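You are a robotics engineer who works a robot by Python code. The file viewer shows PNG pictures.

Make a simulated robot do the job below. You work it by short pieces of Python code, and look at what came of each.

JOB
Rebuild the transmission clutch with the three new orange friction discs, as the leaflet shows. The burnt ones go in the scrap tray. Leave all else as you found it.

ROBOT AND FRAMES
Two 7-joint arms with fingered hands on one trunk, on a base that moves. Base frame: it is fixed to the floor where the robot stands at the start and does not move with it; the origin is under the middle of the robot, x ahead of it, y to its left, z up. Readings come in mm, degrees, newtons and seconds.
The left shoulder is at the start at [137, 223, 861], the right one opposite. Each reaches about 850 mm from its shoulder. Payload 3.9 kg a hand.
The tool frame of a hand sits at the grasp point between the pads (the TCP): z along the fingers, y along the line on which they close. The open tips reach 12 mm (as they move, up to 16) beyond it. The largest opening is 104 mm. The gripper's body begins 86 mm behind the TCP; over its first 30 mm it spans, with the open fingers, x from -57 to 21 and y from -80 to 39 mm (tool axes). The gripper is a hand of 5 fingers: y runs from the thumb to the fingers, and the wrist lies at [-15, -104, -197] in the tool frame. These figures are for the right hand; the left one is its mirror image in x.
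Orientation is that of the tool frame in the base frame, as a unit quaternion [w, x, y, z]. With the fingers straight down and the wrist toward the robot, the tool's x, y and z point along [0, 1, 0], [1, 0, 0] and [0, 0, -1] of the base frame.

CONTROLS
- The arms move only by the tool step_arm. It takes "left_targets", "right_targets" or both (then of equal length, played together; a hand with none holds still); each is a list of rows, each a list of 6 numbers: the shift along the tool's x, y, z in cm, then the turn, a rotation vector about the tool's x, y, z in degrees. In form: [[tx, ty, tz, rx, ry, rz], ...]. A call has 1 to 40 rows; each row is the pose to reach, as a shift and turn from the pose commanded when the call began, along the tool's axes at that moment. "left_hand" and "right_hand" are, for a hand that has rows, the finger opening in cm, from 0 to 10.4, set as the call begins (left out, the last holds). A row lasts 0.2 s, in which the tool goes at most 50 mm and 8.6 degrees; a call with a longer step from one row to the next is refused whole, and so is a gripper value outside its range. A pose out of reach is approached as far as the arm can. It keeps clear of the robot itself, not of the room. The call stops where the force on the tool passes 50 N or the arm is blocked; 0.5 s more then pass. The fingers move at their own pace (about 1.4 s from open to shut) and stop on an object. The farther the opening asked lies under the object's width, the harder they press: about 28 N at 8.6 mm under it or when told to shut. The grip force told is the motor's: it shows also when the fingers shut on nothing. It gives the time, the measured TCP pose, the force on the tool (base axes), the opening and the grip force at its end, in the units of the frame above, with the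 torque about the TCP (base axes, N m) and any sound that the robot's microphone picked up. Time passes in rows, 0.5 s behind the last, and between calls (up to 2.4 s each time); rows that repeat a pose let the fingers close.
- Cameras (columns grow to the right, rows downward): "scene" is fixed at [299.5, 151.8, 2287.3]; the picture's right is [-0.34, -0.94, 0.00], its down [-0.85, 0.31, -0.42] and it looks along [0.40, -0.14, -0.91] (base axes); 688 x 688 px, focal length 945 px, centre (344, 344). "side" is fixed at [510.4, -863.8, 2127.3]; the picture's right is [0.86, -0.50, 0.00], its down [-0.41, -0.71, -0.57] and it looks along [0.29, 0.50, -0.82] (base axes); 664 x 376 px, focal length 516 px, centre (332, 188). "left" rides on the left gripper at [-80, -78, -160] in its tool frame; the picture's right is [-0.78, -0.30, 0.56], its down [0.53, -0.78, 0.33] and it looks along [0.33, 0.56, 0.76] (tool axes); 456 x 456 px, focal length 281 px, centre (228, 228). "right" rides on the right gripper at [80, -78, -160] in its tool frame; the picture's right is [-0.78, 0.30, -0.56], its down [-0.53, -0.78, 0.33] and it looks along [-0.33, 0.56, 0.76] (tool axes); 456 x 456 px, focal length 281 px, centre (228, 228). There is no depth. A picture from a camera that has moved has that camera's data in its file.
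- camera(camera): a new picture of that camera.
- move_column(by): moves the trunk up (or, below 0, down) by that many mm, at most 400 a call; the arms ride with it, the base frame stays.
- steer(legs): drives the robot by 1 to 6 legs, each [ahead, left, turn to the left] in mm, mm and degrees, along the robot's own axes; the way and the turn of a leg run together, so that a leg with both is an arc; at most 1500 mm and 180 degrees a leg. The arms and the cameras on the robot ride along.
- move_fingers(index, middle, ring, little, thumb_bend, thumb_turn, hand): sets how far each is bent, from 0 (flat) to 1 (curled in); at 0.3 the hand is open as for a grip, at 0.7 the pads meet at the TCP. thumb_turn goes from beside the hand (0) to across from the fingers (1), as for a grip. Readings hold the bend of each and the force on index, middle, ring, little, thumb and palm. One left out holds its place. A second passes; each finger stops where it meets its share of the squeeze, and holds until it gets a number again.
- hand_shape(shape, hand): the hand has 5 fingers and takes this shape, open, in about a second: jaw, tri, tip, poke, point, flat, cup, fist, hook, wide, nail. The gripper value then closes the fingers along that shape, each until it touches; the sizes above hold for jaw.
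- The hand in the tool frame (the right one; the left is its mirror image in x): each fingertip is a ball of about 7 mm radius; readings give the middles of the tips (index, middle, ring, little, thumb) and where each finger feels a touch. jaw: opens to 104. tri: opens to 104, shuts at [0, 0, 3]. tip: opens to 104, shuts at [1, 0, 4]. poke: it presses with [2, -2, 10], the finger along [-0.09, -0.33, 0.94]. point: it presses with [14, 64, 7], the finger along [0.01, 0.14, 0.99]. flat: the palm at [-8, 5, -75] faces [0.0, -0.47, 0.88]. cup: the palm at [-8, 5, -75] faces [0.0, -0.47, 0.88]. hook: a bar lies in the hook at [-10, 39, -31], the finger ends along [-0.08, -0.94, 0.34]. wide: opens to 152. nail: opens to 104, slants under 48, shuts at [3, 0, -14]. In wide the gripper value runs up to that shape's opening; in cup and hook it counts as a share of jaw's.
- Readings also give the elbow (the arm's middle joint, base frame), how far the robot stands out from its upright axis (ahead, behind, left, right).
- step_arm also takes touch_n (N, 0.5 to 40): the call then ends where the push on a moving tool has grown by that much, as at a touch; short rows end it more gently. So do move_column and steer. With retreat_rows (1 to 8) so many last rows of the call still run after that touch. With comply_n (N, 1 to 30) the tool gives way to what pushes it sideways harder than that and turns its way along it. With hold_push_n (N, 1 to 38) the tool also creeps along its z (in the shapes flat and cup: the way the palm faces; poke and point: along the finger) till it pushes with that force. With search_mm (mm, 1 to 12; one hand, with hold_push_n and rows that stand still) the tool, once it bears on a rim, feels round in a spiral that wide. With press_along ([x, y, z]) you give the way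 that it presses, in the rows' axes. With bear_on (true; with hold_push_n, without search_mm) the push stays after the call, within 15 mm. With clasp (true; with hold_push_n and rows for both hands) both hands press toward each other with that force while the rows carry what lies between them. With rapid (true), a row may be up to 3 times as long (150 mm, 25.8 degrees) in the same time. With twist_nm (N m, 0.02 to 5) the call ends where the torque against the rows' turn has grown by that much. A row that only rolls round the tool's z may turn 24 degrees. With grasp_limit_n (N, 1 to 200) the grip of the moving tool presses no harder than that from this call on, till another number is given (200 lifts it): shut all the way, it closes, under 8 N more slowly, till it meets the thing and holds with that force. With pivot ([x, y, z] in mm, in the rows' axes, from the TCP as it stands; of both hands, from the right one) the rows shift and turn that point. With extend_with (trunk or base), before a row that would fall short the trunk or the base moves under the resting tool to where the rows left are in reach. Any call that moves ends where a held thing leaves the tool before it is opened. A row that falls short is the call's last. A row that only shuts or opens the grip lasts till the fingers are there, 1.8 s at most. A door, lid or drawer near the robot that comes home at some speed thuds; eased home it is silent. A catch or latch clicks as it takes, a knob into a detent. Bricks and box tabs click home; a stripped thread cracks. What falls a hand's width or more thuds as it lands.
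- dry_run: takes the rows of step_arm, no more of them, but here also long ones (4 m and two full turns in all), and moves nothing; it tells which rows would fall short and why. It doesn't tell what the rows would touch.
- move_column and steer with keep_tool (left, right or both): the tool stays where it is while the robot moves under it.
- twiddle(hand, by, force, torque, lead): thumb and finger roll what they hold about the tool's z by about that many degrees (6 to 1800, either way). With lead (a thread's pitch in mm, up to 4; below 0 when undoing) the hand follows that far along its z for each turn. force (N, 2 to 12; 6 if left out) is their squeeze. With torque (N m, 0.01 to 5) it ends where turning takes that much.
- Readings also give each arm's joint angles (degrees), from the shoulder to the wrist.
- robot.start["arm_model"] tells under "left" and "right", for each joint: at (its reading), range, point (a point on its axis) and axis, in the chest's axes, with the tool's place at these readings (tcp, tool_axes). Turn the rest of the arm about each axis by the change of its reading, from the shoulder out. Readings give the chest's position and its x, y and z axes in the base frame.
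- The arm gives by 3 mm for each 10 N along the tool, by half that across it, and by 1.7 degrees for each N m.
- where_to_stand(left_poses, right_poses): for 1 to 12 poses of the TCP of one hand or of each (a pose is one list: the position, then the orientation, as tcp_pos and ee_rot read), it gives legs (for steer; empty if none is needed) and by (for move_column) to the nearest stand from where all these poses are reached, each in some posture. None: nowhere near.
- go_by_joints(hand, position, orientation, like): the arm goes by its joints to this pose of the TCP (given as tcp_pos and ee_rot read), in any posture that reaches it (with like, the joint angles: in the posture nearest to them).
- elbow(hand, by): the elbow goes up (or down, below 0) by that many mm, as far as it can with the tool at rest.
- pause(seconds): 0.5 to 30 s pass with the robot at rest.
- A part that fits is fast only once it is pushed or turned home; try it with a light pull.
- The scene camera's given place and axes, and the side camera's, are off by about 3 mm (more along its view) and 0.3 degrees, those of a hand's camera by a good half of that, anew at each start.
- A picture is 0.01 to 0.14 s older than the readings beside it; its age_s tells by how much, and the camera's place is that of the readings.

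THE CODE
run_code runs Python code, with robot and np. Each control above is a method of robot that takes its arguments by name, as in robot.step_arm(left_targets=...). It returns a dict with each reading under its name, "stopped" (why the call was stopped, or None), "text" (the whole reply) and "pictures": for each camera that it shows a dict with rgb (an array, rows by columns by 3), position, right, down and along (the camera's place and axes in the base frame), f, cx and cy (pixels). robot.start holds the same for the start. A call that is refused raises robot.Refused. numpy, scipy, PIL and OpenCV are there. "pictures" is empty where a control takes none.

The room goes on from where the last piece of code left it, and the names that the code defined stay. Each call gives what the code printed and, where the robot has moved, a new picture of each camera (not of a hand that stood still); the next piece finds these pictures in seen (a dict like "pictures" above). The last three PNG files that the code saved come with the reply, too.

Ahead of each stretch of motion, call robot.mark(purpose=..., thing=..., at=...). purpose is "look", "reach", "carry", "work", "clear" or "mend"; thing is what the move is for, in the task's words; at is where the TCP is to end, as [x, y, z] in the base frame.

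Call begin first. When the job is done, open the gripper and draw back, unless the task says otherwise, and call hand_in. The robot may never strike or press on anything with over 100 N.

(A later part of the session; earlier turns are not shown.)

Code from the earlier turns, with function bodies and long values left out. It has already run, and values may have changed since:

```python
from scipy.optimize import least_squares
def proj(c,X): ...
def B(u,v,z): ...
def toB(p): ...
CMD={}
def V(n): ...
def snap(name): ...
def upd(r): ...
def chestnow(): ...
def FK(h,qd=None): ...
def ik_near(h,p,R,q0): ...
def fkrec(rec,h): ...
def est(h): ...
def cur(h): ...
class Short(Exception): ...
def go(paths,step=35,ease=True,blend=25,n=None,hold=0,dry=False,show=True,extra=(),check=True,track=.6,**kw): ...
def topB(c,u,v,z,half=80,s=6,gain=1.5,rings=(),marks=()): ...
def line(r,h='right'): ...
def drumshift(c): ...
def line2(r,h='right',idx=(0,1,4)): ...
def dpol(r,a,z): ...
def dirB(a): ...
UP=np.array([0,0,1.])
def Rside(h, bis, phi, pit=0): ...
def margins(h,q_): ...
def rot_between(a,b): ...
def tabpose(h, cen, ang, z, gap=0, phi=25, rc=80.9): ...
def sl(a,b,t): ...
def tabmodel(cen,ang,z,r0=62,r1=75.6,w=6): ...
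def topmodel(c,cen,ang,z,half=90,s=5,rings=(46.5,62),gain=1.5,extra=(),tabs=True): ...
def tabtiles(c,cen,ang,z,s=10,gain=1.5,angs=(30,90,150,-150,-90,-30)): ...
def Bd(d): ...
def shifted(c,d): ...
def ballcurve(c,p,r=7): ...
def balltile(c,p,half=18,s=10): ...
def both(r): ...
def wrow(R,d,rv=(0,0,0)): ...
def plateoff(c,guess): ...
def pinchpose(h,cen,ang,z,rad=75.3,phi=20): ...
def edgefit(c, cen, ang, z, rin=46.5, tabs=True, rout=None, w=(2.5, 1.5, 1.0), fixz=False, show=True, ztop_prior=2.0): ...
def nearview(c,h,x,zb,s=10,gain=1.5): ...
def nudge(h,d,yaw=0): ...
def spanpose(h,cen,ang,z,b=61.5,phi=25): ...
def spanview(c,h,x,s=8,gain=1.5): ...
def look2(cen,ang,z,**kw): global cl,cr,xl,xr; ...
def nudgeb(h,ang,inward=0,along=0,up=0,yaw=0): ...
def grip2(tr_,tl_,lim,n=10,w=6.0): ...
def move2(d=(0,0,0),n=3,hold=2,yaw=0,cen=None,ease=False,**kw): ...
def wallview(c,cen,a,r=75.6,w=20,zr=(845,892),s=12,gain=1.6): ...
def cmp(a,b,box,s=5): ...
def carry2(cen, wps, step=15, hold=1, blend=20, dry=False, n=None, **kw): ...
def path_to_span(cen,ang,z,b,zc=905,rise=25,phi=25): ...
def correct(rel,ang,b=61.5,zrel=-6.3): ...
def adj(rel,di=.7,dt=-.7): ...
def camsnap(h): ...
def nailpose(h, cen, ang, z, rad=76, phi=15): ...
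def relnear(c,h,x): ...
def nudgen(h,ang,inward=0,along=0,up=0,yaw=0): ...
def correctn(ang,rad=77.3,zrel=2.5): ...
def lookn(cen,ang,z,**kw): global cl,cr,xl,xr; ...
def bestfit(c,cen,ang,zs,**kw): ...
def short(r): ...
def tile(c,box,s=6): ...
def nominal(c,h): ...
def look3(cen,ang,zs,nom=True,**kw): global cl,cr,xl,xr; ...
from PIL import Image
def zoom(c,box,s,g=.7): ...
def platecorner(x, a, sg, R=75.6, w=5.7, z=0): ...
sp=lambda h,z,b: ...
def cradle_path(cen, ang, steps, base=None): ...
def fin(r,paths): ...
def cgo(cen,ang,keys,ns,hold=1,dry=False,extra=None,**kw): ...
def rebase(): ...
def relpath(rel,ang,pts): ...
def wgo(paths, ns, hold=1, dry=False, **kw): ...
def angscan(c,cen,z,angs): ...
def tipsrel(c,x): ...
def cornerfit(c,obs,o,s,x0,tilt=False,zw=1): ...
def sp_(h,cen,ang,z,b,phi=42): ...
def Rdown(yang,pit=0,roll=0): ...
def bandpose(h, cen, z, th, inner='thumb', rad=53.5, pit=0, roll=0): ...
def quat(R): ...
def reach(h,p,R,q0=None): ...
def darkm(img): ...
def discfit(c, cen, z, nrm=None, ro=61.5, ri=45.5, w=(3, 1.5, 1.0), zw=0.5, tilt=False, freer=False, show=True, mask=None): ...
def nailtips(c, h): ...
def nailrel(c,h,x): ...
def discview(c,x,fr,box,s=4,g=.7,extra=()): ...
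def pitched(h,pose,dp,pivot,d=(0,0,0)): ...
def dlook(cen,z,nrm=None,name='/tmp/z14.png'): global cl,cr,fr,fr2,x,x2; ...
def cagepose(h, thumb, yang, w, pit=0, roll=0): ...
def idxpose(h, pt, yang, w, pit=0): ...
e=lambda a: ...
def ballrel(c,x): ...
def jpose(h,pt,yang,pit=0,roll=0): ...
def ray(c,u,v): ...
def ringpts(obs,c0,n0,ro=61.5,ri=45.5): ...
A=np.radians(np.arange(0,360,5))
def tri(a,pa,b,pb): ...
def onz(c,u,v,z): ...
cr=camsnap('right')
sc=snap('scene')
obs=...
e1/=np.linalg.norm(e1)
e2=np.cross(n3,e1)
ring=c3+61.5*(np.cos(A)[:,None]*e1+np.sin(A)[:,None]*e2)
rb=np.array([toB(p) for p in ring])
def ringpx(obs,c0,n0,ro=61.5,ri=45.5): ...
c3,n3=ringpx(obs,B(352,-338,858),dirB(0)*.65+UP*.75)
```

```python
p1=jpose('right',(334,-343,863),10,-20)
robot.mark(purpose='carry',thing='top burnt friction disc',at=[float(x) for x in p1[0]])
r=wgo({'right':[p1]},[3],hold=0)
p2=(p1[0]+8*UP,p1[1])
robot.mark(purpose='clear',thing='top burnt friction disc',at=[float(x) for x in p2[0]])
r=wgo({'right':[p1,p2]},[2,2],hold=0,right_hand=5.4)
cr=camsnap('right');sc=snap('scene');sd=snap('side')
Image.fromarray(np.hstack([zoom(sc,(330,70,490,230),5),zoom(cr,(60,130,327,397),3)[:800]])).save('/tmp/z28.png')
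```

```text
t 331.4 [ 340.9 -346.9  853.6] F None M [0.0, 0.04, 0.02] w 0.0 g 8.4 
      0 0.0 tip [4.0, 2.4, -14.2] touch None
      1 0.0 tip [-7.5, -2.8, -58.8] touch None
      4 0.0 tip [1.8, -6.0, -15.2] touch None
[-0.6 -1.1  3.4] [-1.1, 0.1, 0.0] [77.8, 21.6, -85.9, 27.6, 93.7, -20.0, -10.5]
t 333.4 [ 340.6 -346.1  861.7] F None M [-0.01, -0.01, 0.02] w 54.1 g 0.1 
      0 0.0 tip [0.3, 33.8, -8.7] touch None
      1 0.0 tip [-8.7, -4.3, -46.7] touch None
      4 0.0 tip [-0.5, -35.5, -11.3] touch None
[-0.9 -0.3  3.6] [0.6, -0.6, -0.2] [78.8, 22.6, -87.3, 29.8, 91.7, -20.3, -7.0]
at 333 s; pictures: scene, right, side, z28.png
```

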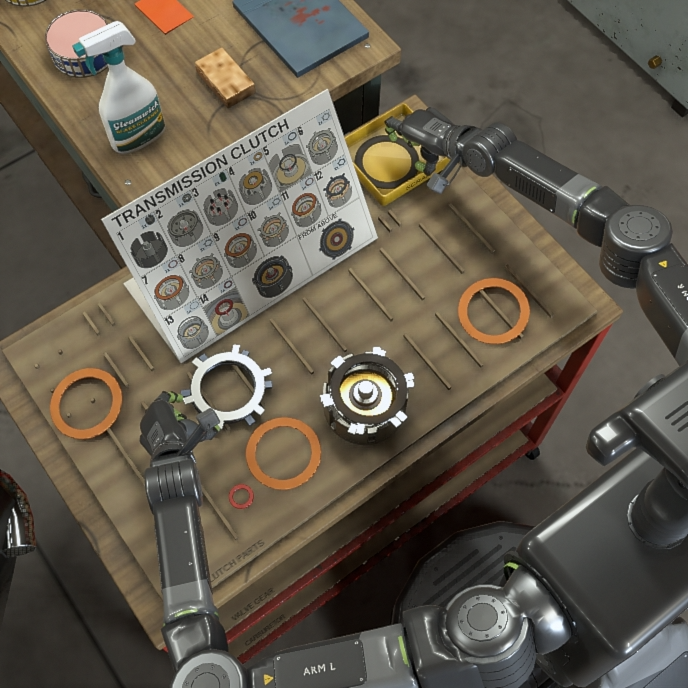

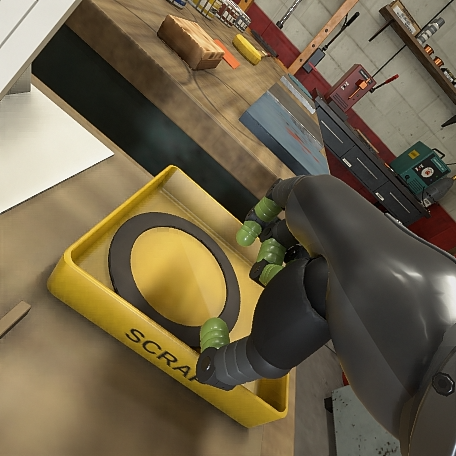

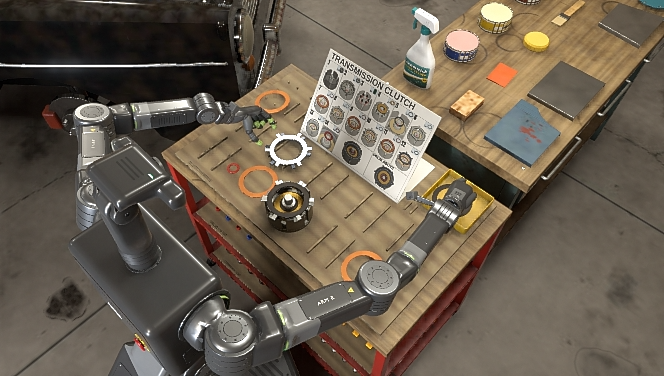

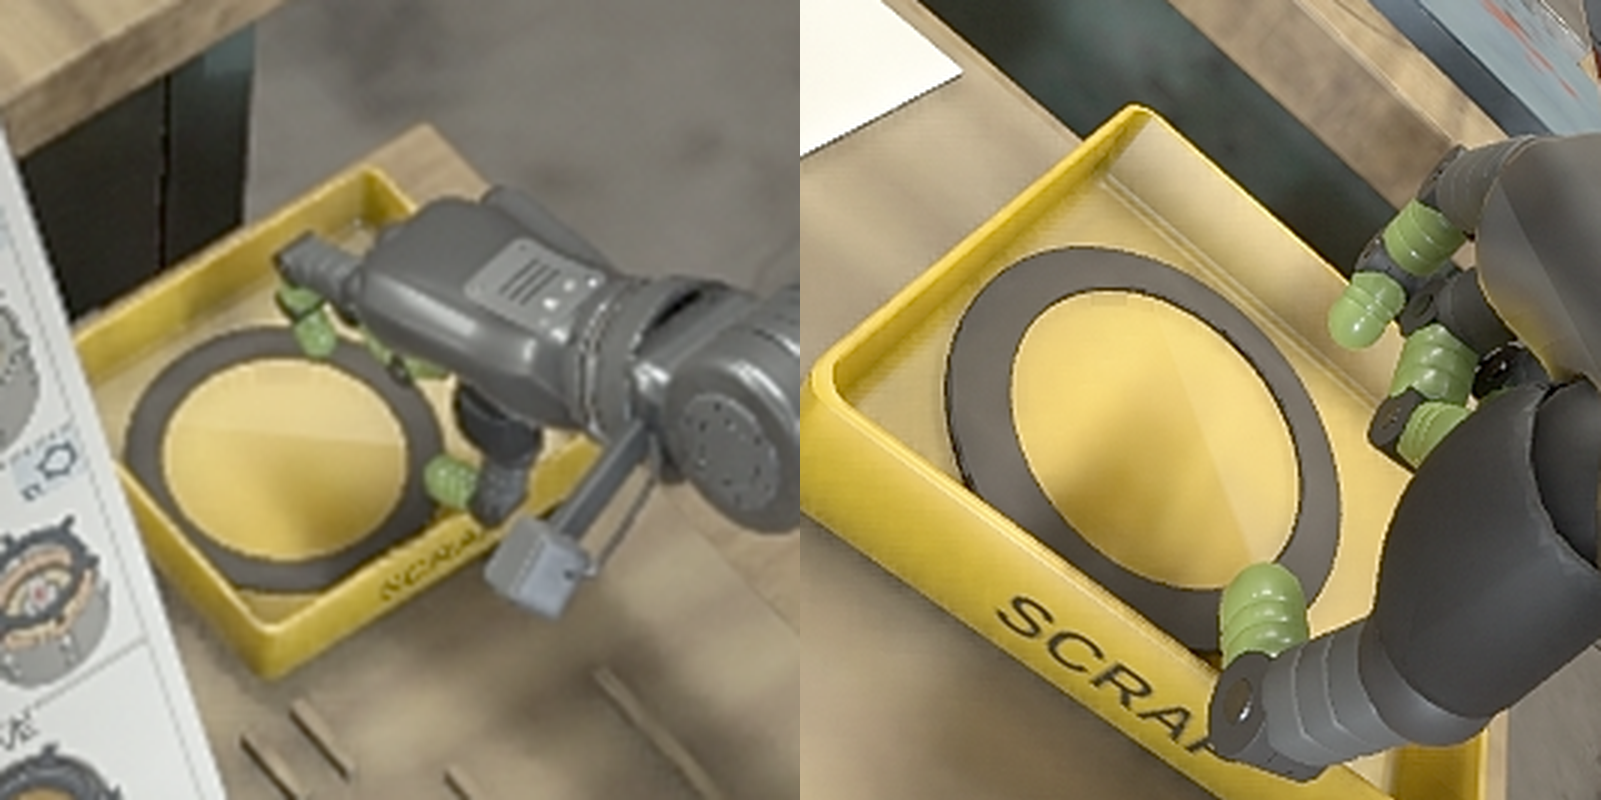

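```python
print(onz(sc,330+285/5,70+455/5,822))
x,fr=discfit(cr,[355,-332],826,tilt=True,zw=.02,w=(6,4,2,1))
x,fr=discfit(sc,x[:2],x[2],nrm=x[3:5],tilt=True,zw=.2,w=(4,3,2))
x9,fr9=discfit(sc,[-4,-5],896,w=(4,3,2),zw=3)
x9s,_=discfit(sd,[-4,-5],896,w=(4,3,2),zw=3)
Image.fromarray(np.hstack([topB(sc,-4,-4,896,half=95,s=4),topB(sd,-4,-4,896,half=95,s=4)])).save('/tmp/z29.png')
```

```text
[ 367. -331.  822.]
disc [ 356.4 -330.9  825.2] slope [-2.2 -3. ] r [61.5 45.5] n 99 mad 0.24
disc [ 297.1 -277.2  936.1] slope [-2.4 -6.2] r [61.5 45.5] n 92 mad 0.33
disc [ -5.7  -3.8 896. ] slope [-0.  0.] r [61.5 45.5] n 136 mad 0.43
disc [ -6.7  -5.5 896. ] slope [-0.  0.] r [61.5 45.5] n 131 mad 0.42
at 333 s; pictures: z29.png
```

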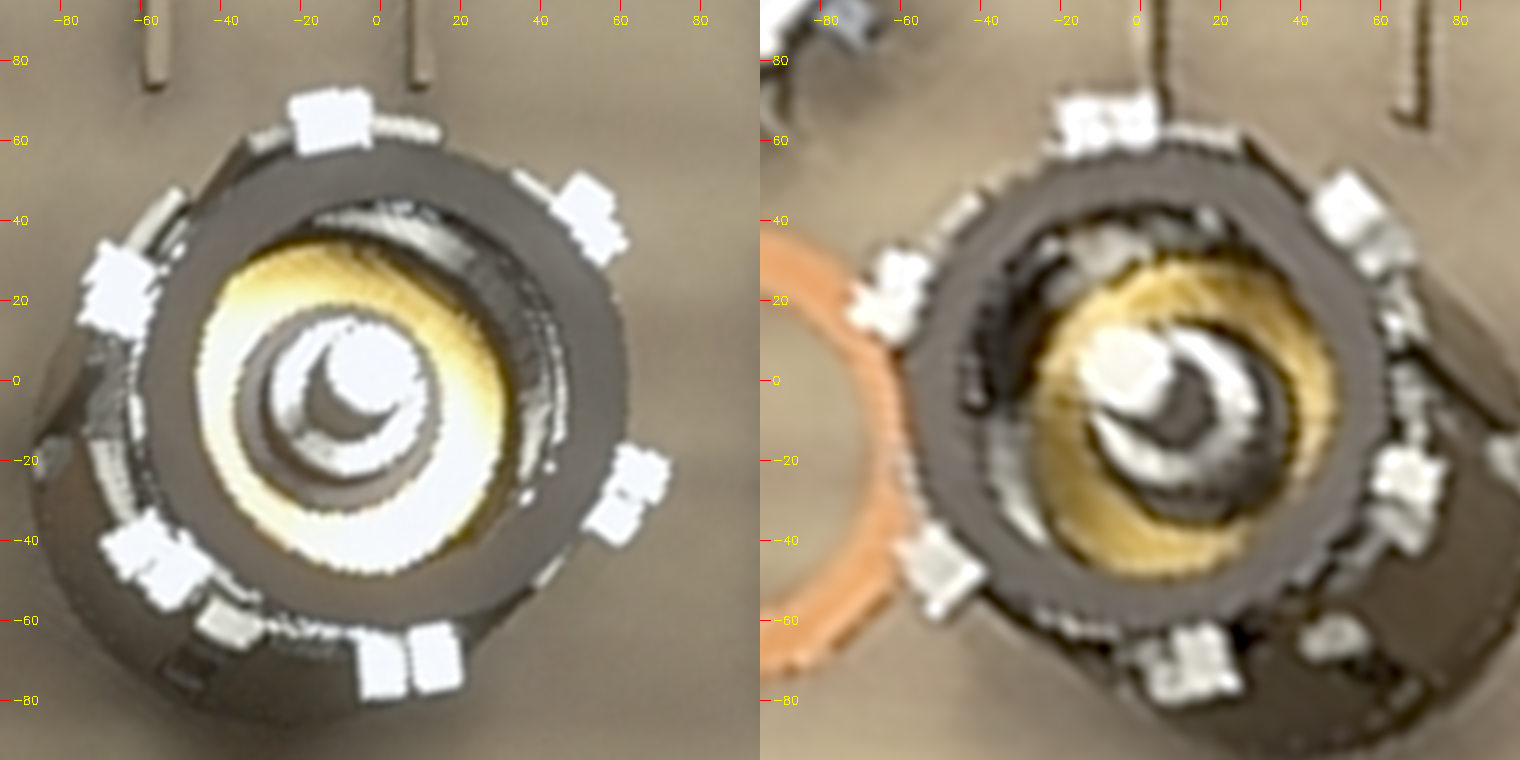

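```python
FC=np.array([-5.7,-4.3]);zz=892.5+1.2
for th in(-146.7,-86.7):
    for nm,p in(('start',idxpose('right',(*(FC+41*e(th)),zz),th+180,30,-29)),('pulled',idxpose('right',(*(FC+66*e(th)),zz),th+180,30,-29)),('closed',jpose('right',(*(FC+62*e(th)),908),th+180,3)),('up',jpose('right',(*(FC-35*e(th)),1005),th+170,-10))):
        print(th,nm,reach('right',*p,q0=[75,40,-88,115,40,-50,80]))
```

```text
-146.7 start (array([ 64.,  31., -96., 129.,  -6., -68.,  80.]), np.float64(0.0))
-146.7 pulled (array([ 63.,  33., -97., 133.,  -9., -71.,  80.]), np.float64(0.0))
-146.7 closed (array([ 87.,  22., -95., 118.,  50., -72.,  70.]), np.float64(0.0))
-146.7 up (array([ 94.,  13., -89., 106.,  46., -76.,  75.]), np.float64(0.0))
-86.7 start (array([  94.,   31., -121.,   90.,    4.,   31.,   71.]), np.float64(0.0))
-86.7 pulled (array([  95.,   34., -121.,   91.,    2.,   34.,   71.]), np.float64(0.0))
-86.7 closed (array([ 74.,  25., -74.,  92.,  90., -68., -31.]), np.float64(0.0))
-86.7 up (array([ 80.,  17., -71.,  94.,  86., -59., -11.]), np.float64(0.0))
at 333 s; pictures: none, as the robot has not moved
```

```python
th=-146.7
pre=idxpose('right',(*(FC+39*e(th)),904),th+180,30,-29)
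path=[jpose('right',(310,-335,912),10,-20),jpose('right',(150,-255,935),18,-24),idxpose('right',(-15,-65,938),30,30,-28),pre]
robot.mark(purpose='reach',thing='second burnt friction disc',at=[float(x) for x in pre[0]])
r=wgo({'right':path},[3,5,6,4],hold=0,right_hand=3.0,grasp_limit_n=1)
cr=camsnap('right')
x,fr=discfit(cr,FC,896,w=(3,2,1));nailrel(cr,'right',x);ballrel(cr,x)
Image.fromarray(discview(cr,x,fr,(100,130,340,370),extra=nailtips(cr,'right'))).save('/tmp/z30.png')
```

```text
Traceback (most recent call last):
  File "code195", line 5, in <module>
    r=wgo({'right':path},[3,5,6,4],hold=0,right_hand=3.0,grasp_limit_n=1)
  File "code148", line 23, in wgo
    r=upd(robot.step_arm(**args,**kw));LAST['r']=r
          ~~~~~~~~~~~~~~^^^^^^^^^^^^^
Refused: row 11 steps farther than a row can; nothing moved
at 333 s; pictures: scene, side
```

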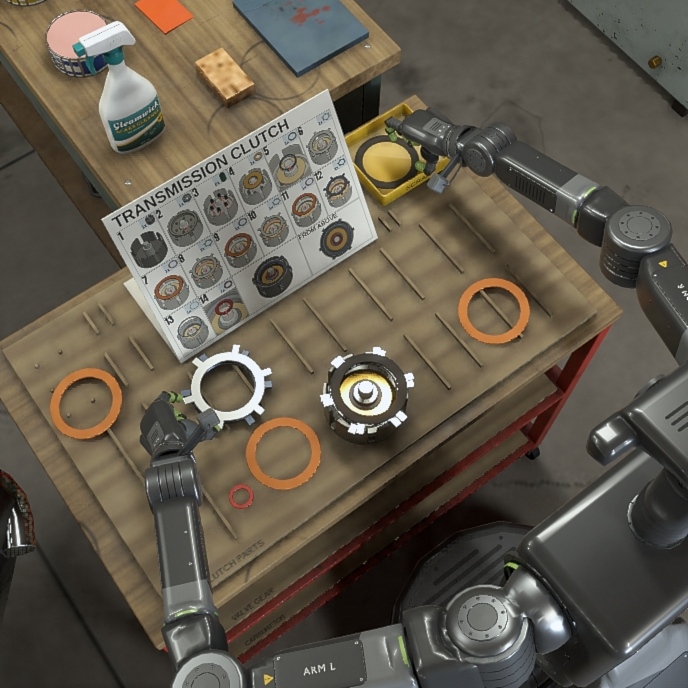

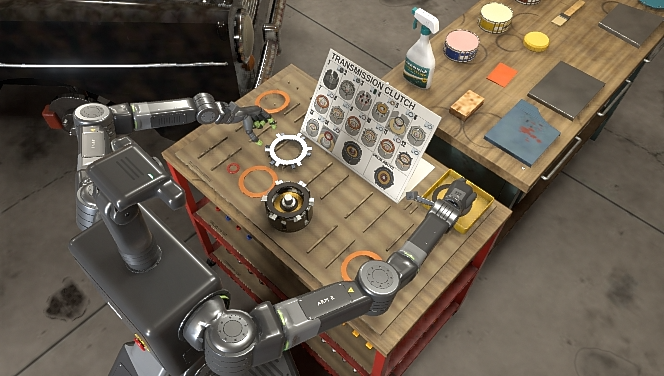

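```python
r=wgo({'right':path},[3,6,7,4],hold=0,right_hand=3.0,grasp_limit_n=1)
cr=camsnap('right')
x,fr=discfit(cr,FC,896,w=(3,2,1));nailrel(cr,'right',x);ballrel(cr,x)
Image.fromarray(discview(cr,x,fr,(100,130,340,370),extra=nailtips(cr,'right'))).save('/tmp/z30.png')
```

```text
t 338.6 [-47.7 -35.7 891.3] F None M [0.01, 0.02, 0.02] w 30.1 g 0.0 
      0 0.1 tip [2.1, 22.3, -13.7] touch None
      1 0.0 tip [-8.7, -4.3, -46.7] touch None
      4 0.0 tip [1.4, -23.2, -15.9] touch None
[-1.6 -0.8  0.8] [0.0, 0.8, 0.5] [65.4, 30.6, -94.8, 129.7, -4.0, -69.6, 79.0]
disc [ -6.4  -4.3 896. ] slope [-0.1 -0. ] r [61.5 45.5] n 108 mad 0.26
   I R 39.9 th -145.0 z vs top 9.5
   T R 70.3 th -145.1 z vs top -4.7
  ball I R 38.0 th -144.9 z vs top 18.6
  ball T R 78.9 th -145.3 z vs top -1.5
at 339 s; pictures: scene, right, side, z30.png
```

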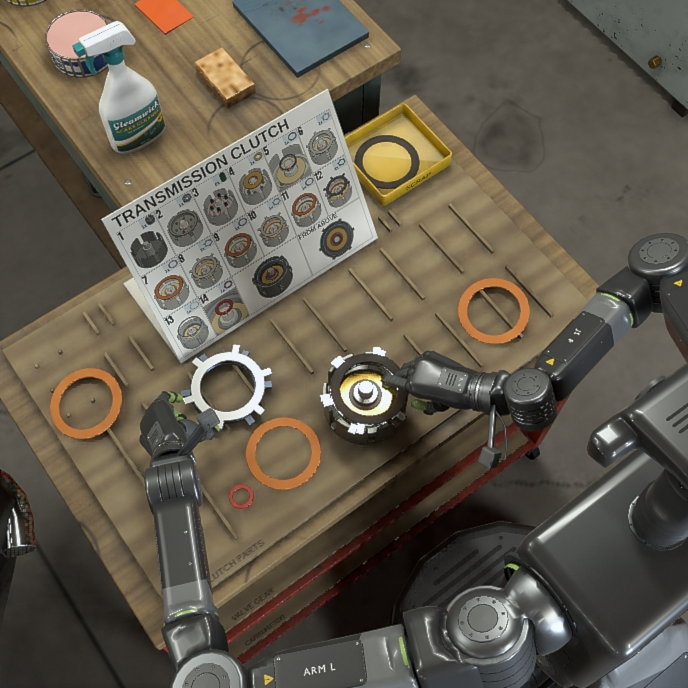

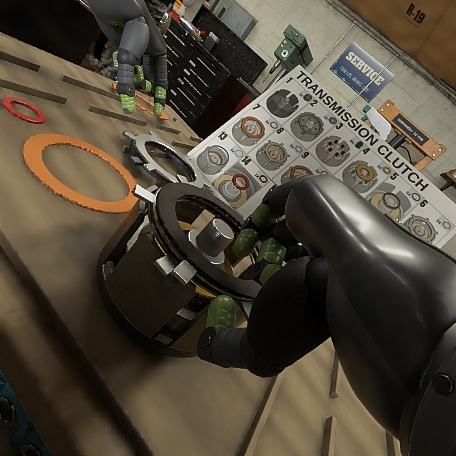

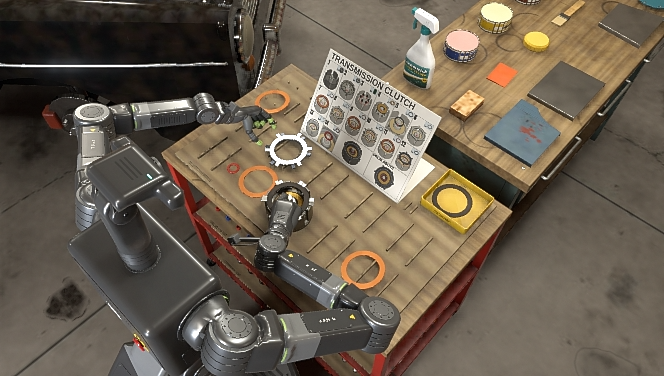

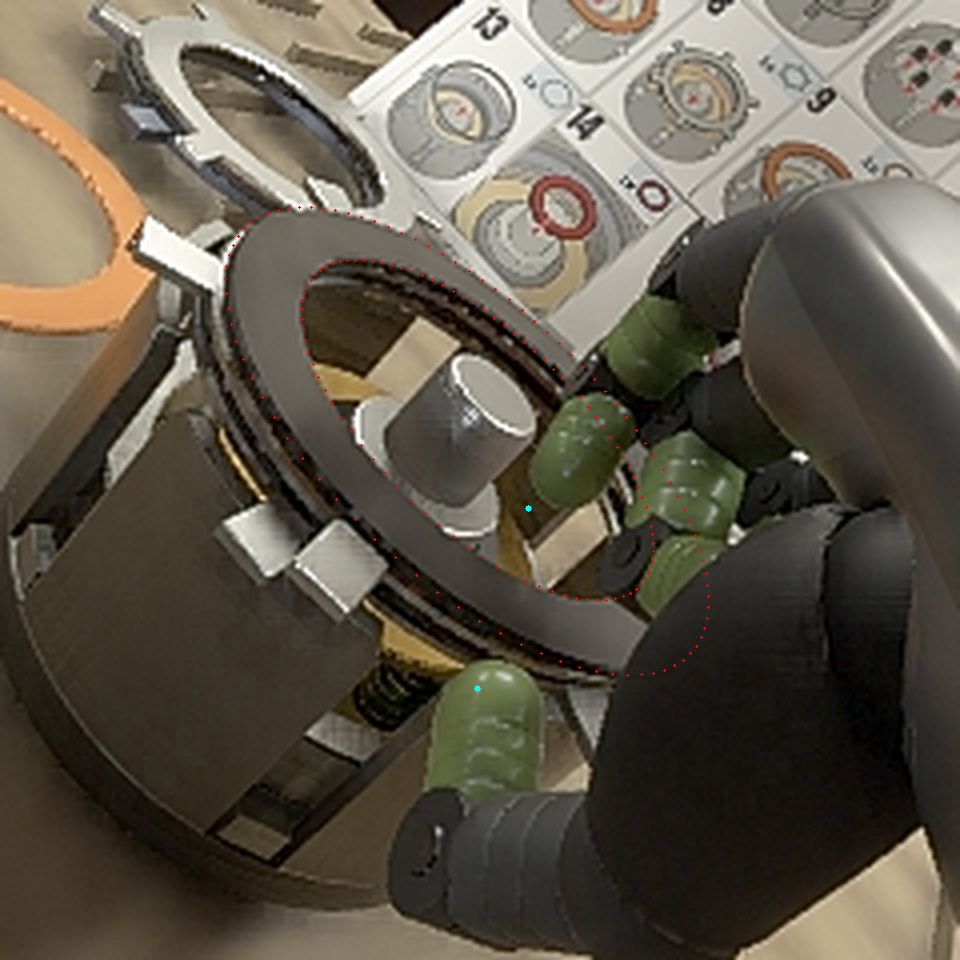

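```python
p,R=CMD['right'];d=dirB(-146.7)
path=[(p-11.6*UP+1*d,R),(p-11.6*UP+13*d,R)]
robot.mark(purpose='work',thing='second burnt friction disc',at=[float(x) for x in path[-1][0]])
r=wgo({'right':path},[3,3],hold=0)
cr=camsnap('right');sc=snap('scene')
x,fr=discfit(cr,x[:2]+6*e(th),896,w=(5,3,2,1));nailrel(cr,'right',x);ballrel(cr,x)
Image.fromarray(np.hstack([discview(cr,x,fr,(100,130,340,370),extra=nailtips(cr,'right')),topB(sc,-4,-4,896,half=96,s=5)])).save('/tmp/z31.png')
```

```text
t 340.1 [-57.  -41.4 881. ] F None M [0.04, 0.02, 0.02] w 30.0 g 0.0 
      0 0.5 tip [2.1, 22.3, -13.7] touch [5.7, 17.9, -6.0]
      1 0.1 tip [-8.7, -4.3, -46.7] touch None
      4 0.0 tip [1.4, -23.2, -15.9] touch None
[-0.   0.5  2.1] [0.8, -0.1, 0.9] [63.0, 31.7, -95.7, 130.7, -7.2, -69.6, 79.3]
disc [ -7.9  -5.2 895.6] slope [-0.  0.] r [61.5 45.5] n 101 mad 0.28
   I R 49.9 th -145.8 z vs top -2.1
   T R 80.3 th -145.6 z vs top -16.4
  ball I R 48.0 th -145.8 z vs top 6.9
  ball T R 88.9 th -145.7 z vs top -13.2
at 340 s; pictures: scene, right, side, z31.png
```

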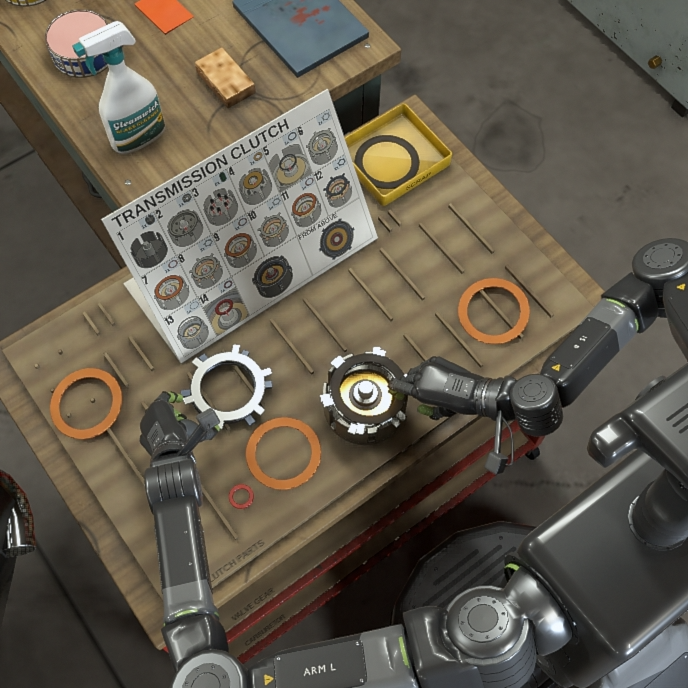

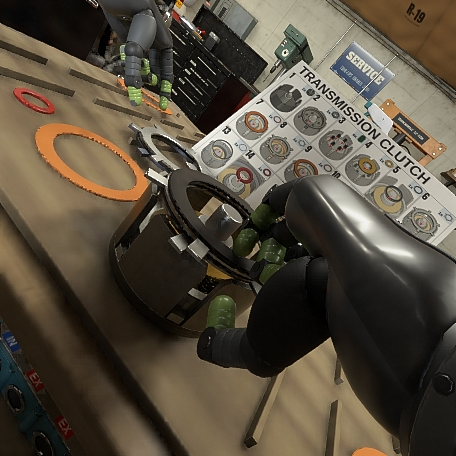

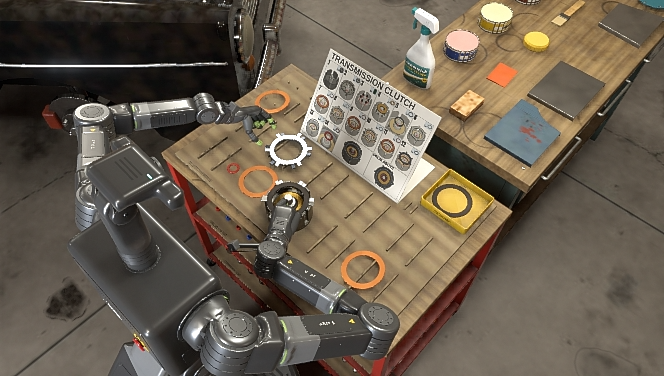

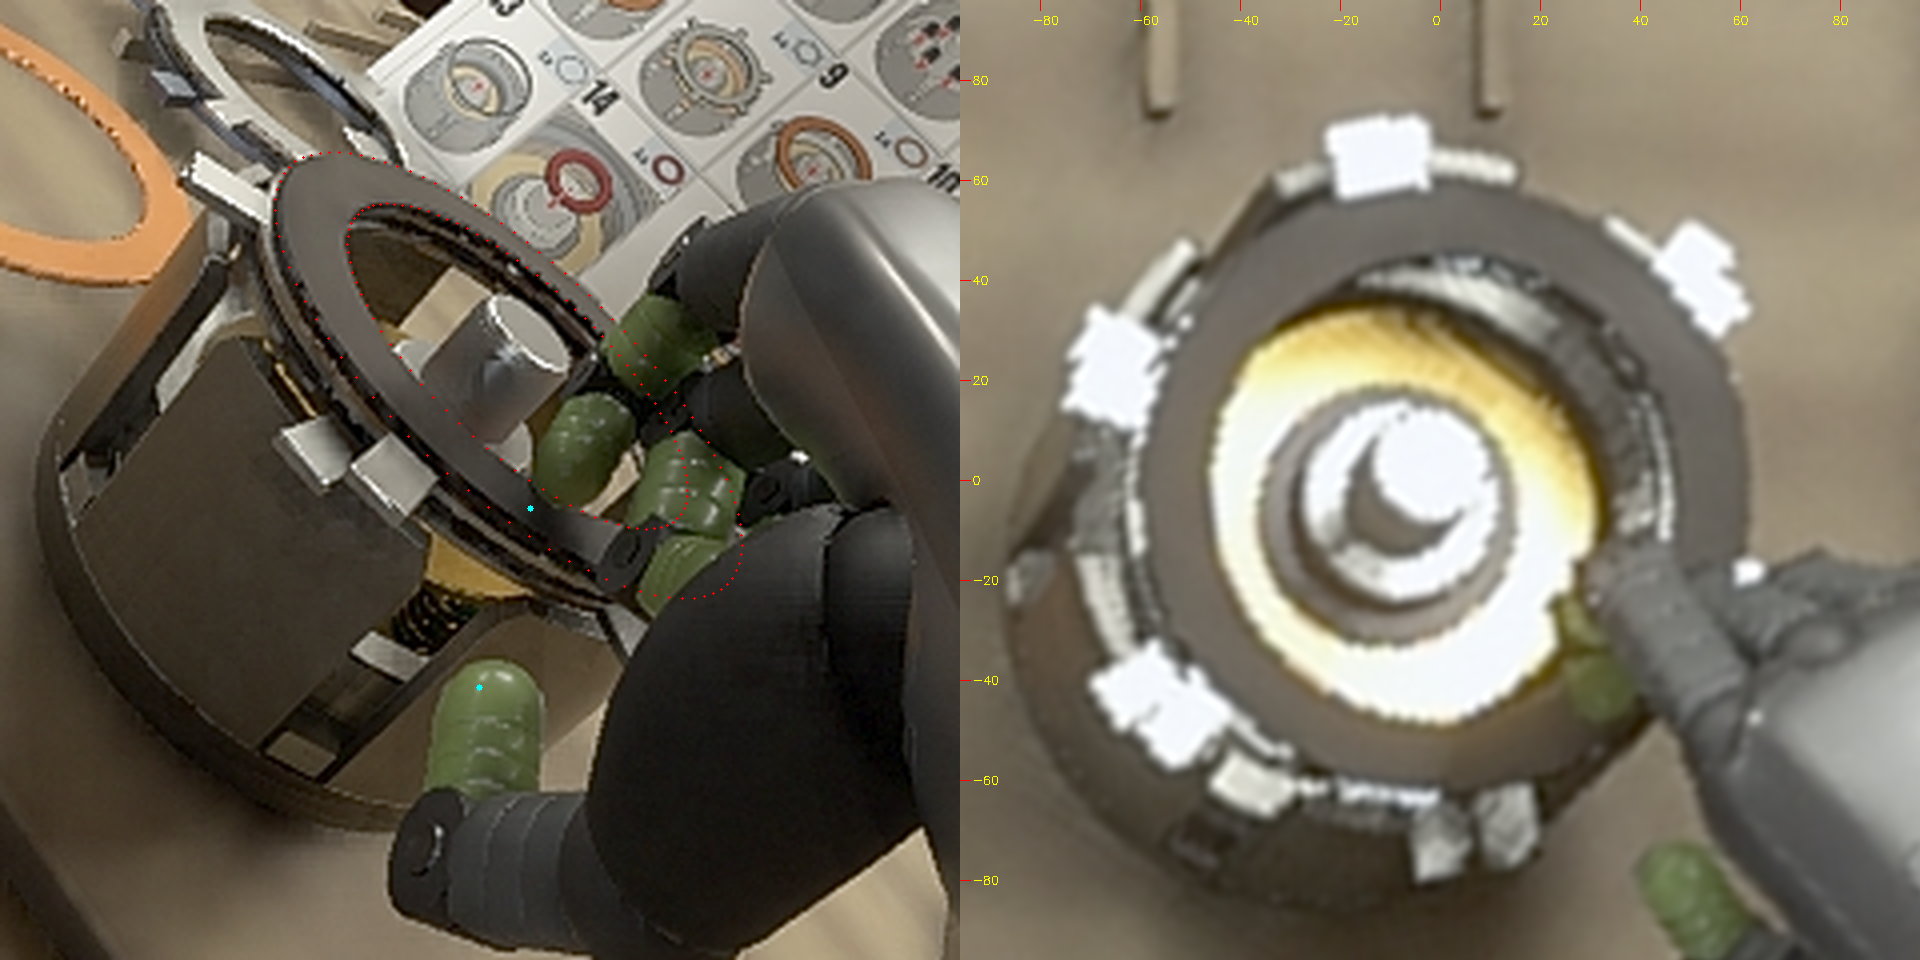

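```python
p,R=CMD['right']
path=[(p+20*d,R)]
robot.mark(purpose='work',thing='second burnt friction disc',at=[float(x) for x in path[-1][0]])
r=wgo({'right':path},[4],hold=0)
cr=camsnap('right');sc=snap('scene')
x,fr=discfit(cr,x[:2]+19*e(th),896,w=(5,3,2,1));nailrel(cr,'right',x);ballrel(cr,x)
Image.fromarray(np.hstack([discview(cr,x,fr,(100,130,340,370),extra=nailtips(cr,'right')),topB(sc,-4,-4,896,half=96,s=5)])).save('/tmp/z32.png')
```

```text
t 341.3 [-73.9 -52.1 880.1] F None M [0.01, -0.01, 0.0] w 30.0 g 0.1 
      0 0.0 tip [2.1, 22.3, -13.7] touch None
      1 0.1 tip [-8.7, -4.3, -46.7] touch None
      4 0.0 tip [1.4, -23.2, -15.9] touch None
[-0.2  0.9  1.3] [-0.1, -1.3, -0.2] [62.2, 33.7, -97.1, 134.2, -9.3, -71.3, 79.9]
disc [-25.9 -14.6 896.2] slope [-0. -0.] r [61.5 45.5] n 79 mad 0.4
   I R 51.1 th -142.9 z vs top -1.8
   T R 81.5 th -143.8 z vs top -16.1
  ball I R 49.2 th -142.8 z vs top 7.2
  ball T R 90.1 th -144.1 z vs top -12.8
at 341 s; pictures: scene, right, side, z32.png
```

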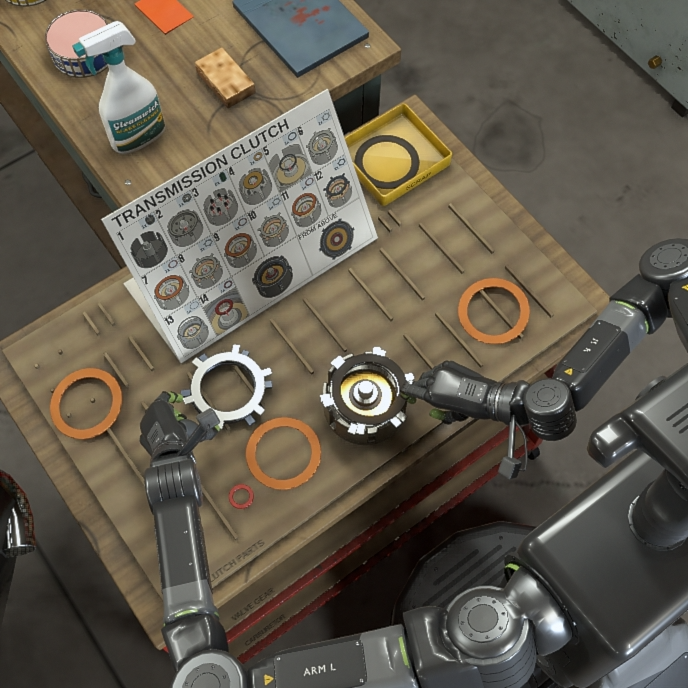

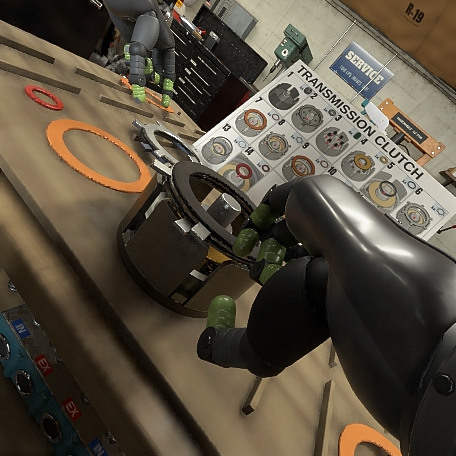

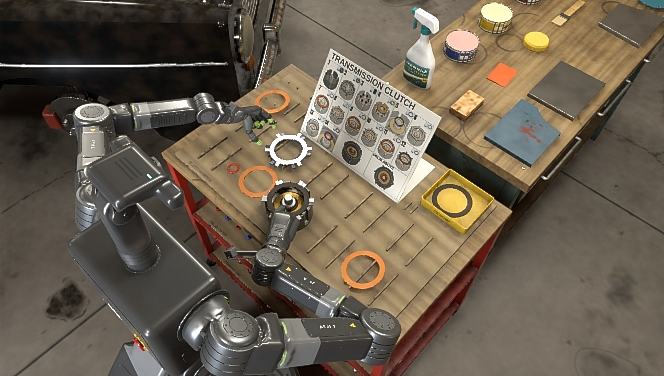

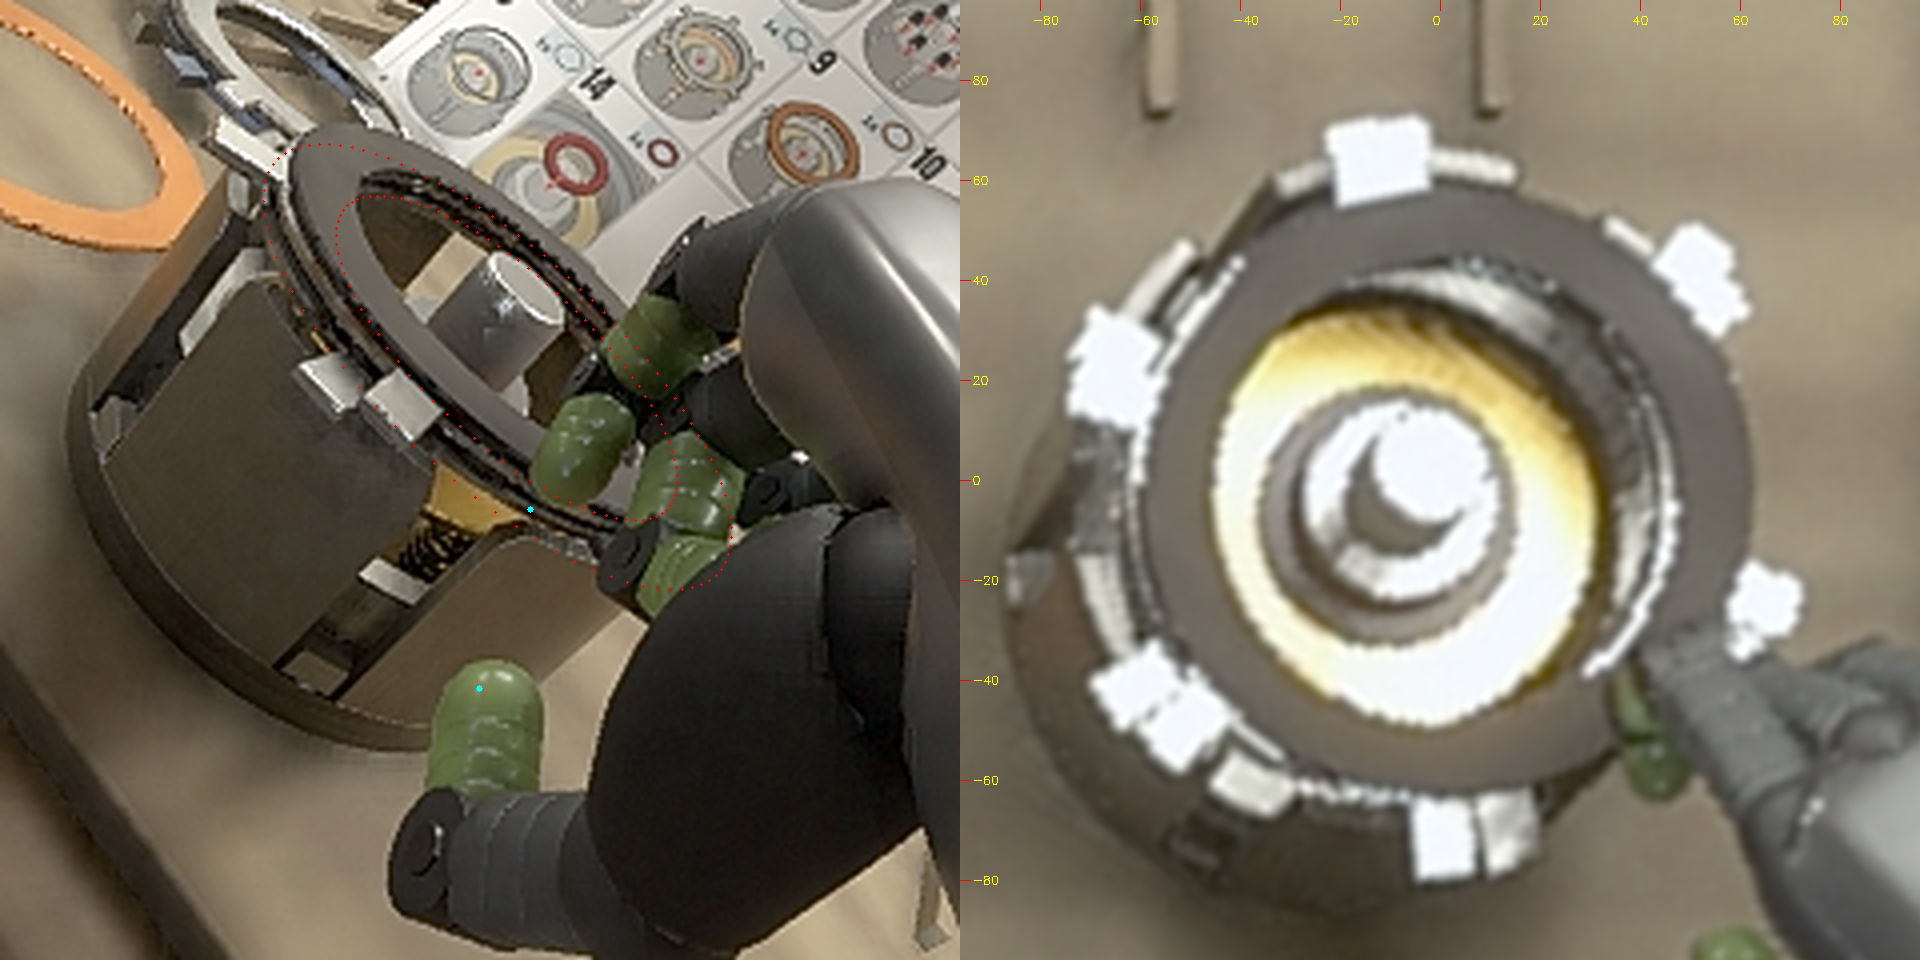

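```python
p,R=CMD['right'];print(p[2])
path=[(p-8*d+4.5*UP,R),(p-29*d+3.5*UP,R),(p-32*d-1.9*UP,R),(p-22*d-1.9*UP,R)]
robot.mark(purpose='mend',thing='second burnt friction disc',at=[float(x) for x in path[-1][0]])
r=wgo({'right':path},[2,3,2,3],hold=0)
cr=camsnap('right');sc=snap('scene')
x,fr=discfit(cr,np.array([-8,-6])+2*e(th),895,w=(4,3,2,1),zw=.1);nailrel(cr,'right',x);ballrel(cr,x)
Image.fromarray(np.hstack([discview(cr,x,fr,(100,130,340,370),extra=nailtips(cr,'right')),topB(sc,-4,-4,896,half=96,s=5)])).save('/tmp/z33.png')
```

```text
878.8610560556033
t 343.6 [-55.6 -41.  878.1] F None M [-0.03, -0.03, 0.01] w 30.1 g 0.2 
      0 0.9 tip [2.1, 22.3, -13.7] touch [0.9, 17.6, -8.6]
      1 0.0 tip [-8.7, -4.3, -46.7] touch None
      4 0.0 tip [1.4, -23.2, -15.9] touch None
[-0.4 -0.1  1.1] [0.4, -0.1, 0.6] [63.2, 31.6, -96.1, 130.2, -7.4, -69.3, 79.7]
disc [-10.   -8.4 895.4] slope [-0. -0.] r [61.5 45.5] n 104 mad 0.25
   I R 44.9 th -146.0 z vs top -3.5
   T R 75.3 th -145.7 z vs top -17.8
  ball I R 43.0 th -146.1 z vs top 5.5
  ball T R 83.9 th -145.8 z vs top -14.5
at 344 s; pictures: scene, right, side, z33.png
```

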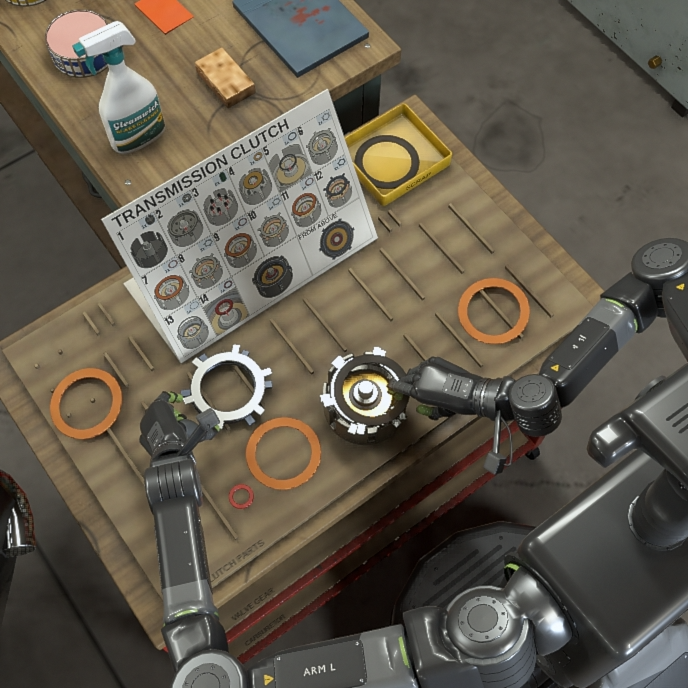

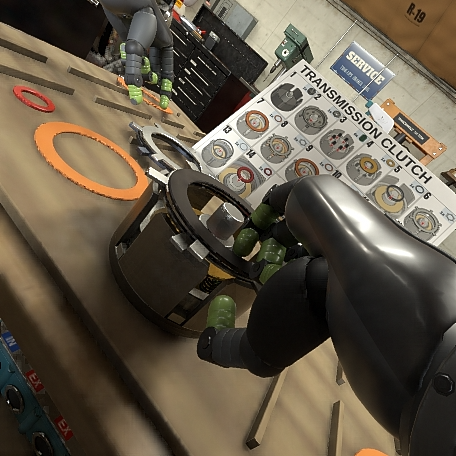

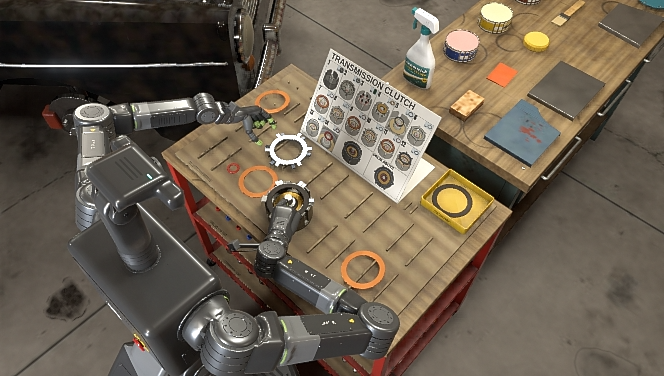

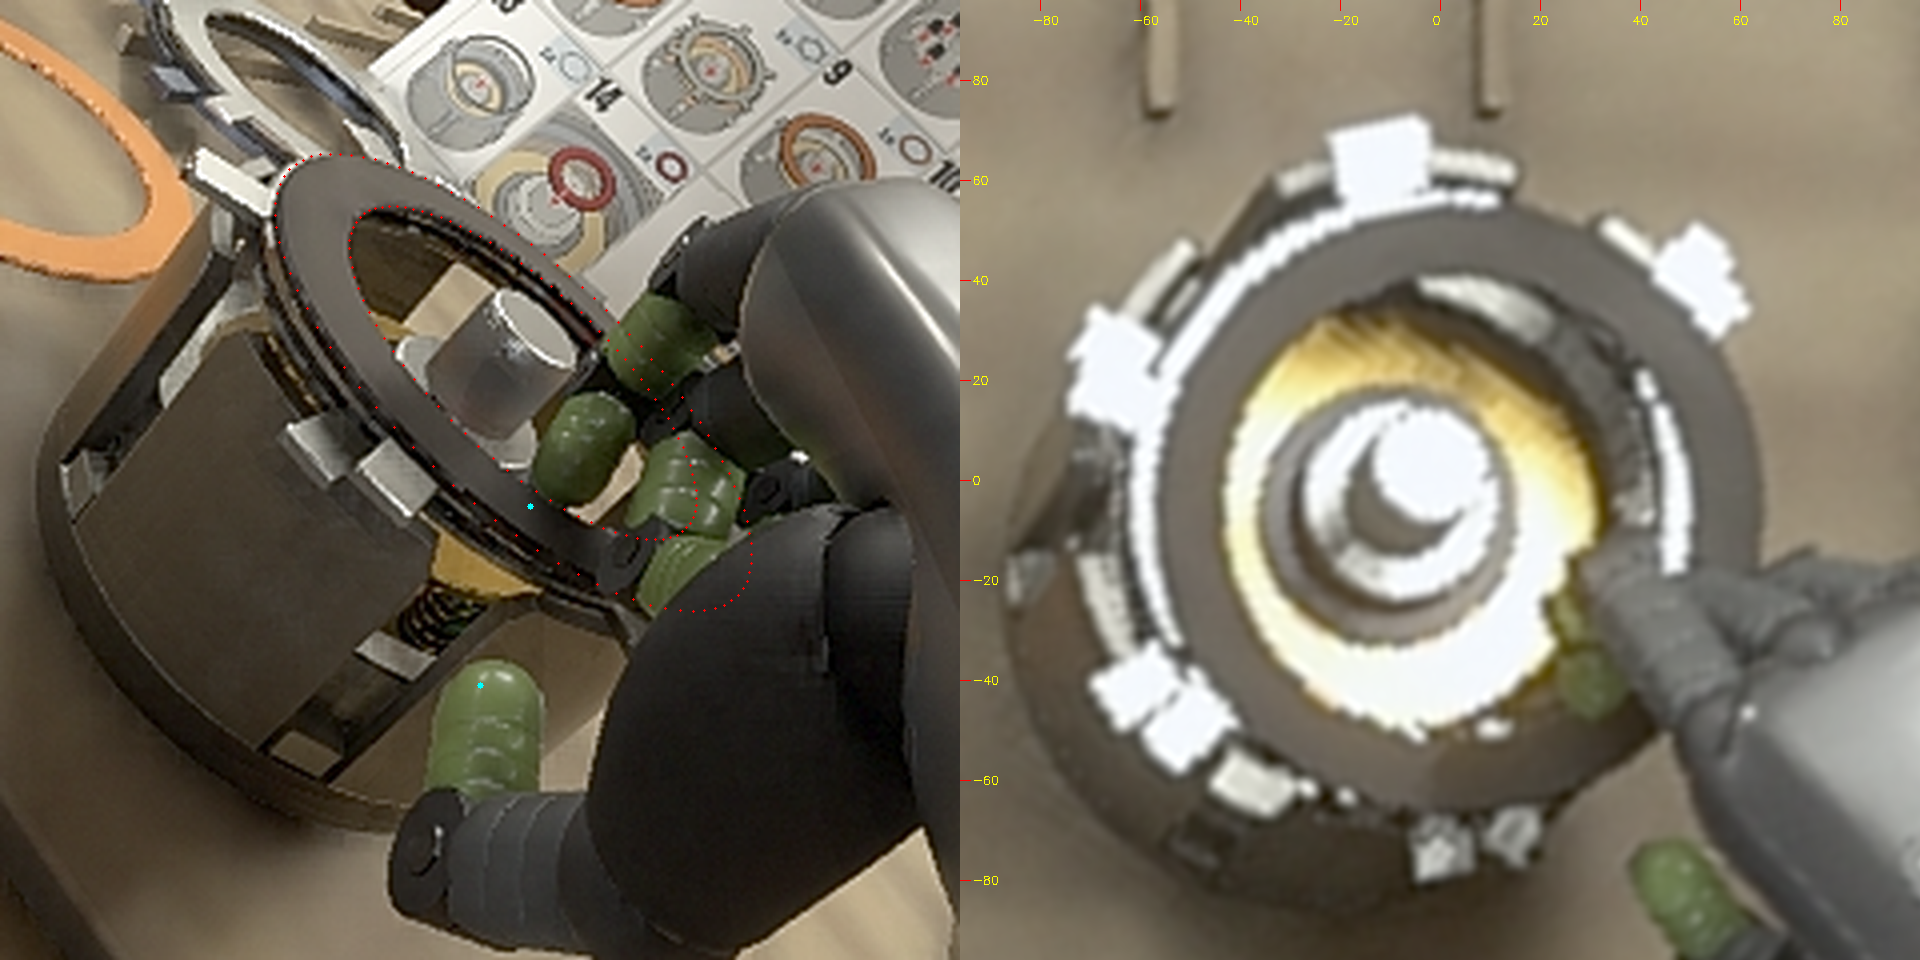

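```python
p,R=CMD['right']
path=[(p+17*d+.3*UP,R)]
robot.mark(purpose='work',thing='second burnt friction disc',at=[float(x) for x in path[-1][0]])
r=wgo({'right':path},[4],hold=0)
cr=camsnap('right');sc=snap('scene')
x,fr=discfit(cr,x[:2]+16.5*e(th),895.4,w=(4,3,2,1),zw=.3);nailrel(cr,'right',x);ballrel(cr,x)
Image.fromarray(np.hstack([discview(cr,x,fr,(100,130,340,370),extra=nailtips(cr,'right')),topB(sc,-4,-4,896,half=96,s=5)])).save('/tmp/z34.png')
```

```text
t 344.6 [-69.7 -50.3 878.4] F None M [-0.05, -0.01, -0.02] w 30.1 g 0.1 
      0 0.6 tip [2.1, 22.3, -13.7] touch [-0.3, 16.8, -9.2]
      1 0.1 tip [-8.7, -4.3, -46.7] touch None
      4 0.0 tip [1.4, -23.2, -15.9] touch None
[-0.2 -0.1  1.1] [-0.1, 0.8, 0.7] [61.9, 33.3, -96.6, 133.2, -9.0, -70.8, 79.6]
disc [-22.6 -17.7 896.1] slope [-0.2  0. ] r [61.5 45.5] n 107 mad 0.23
   I R 46.6 th -146.1 z vs top -3.0
   T R 77.0 th -145.8 z vs top -17.2
  ball I R 44.7 th -146.1 z vs top 6.0
  ball T R 85.6 th -145.9 z vs top -13.9
at 345 s; pictures: scene, right, side, z34.png
```

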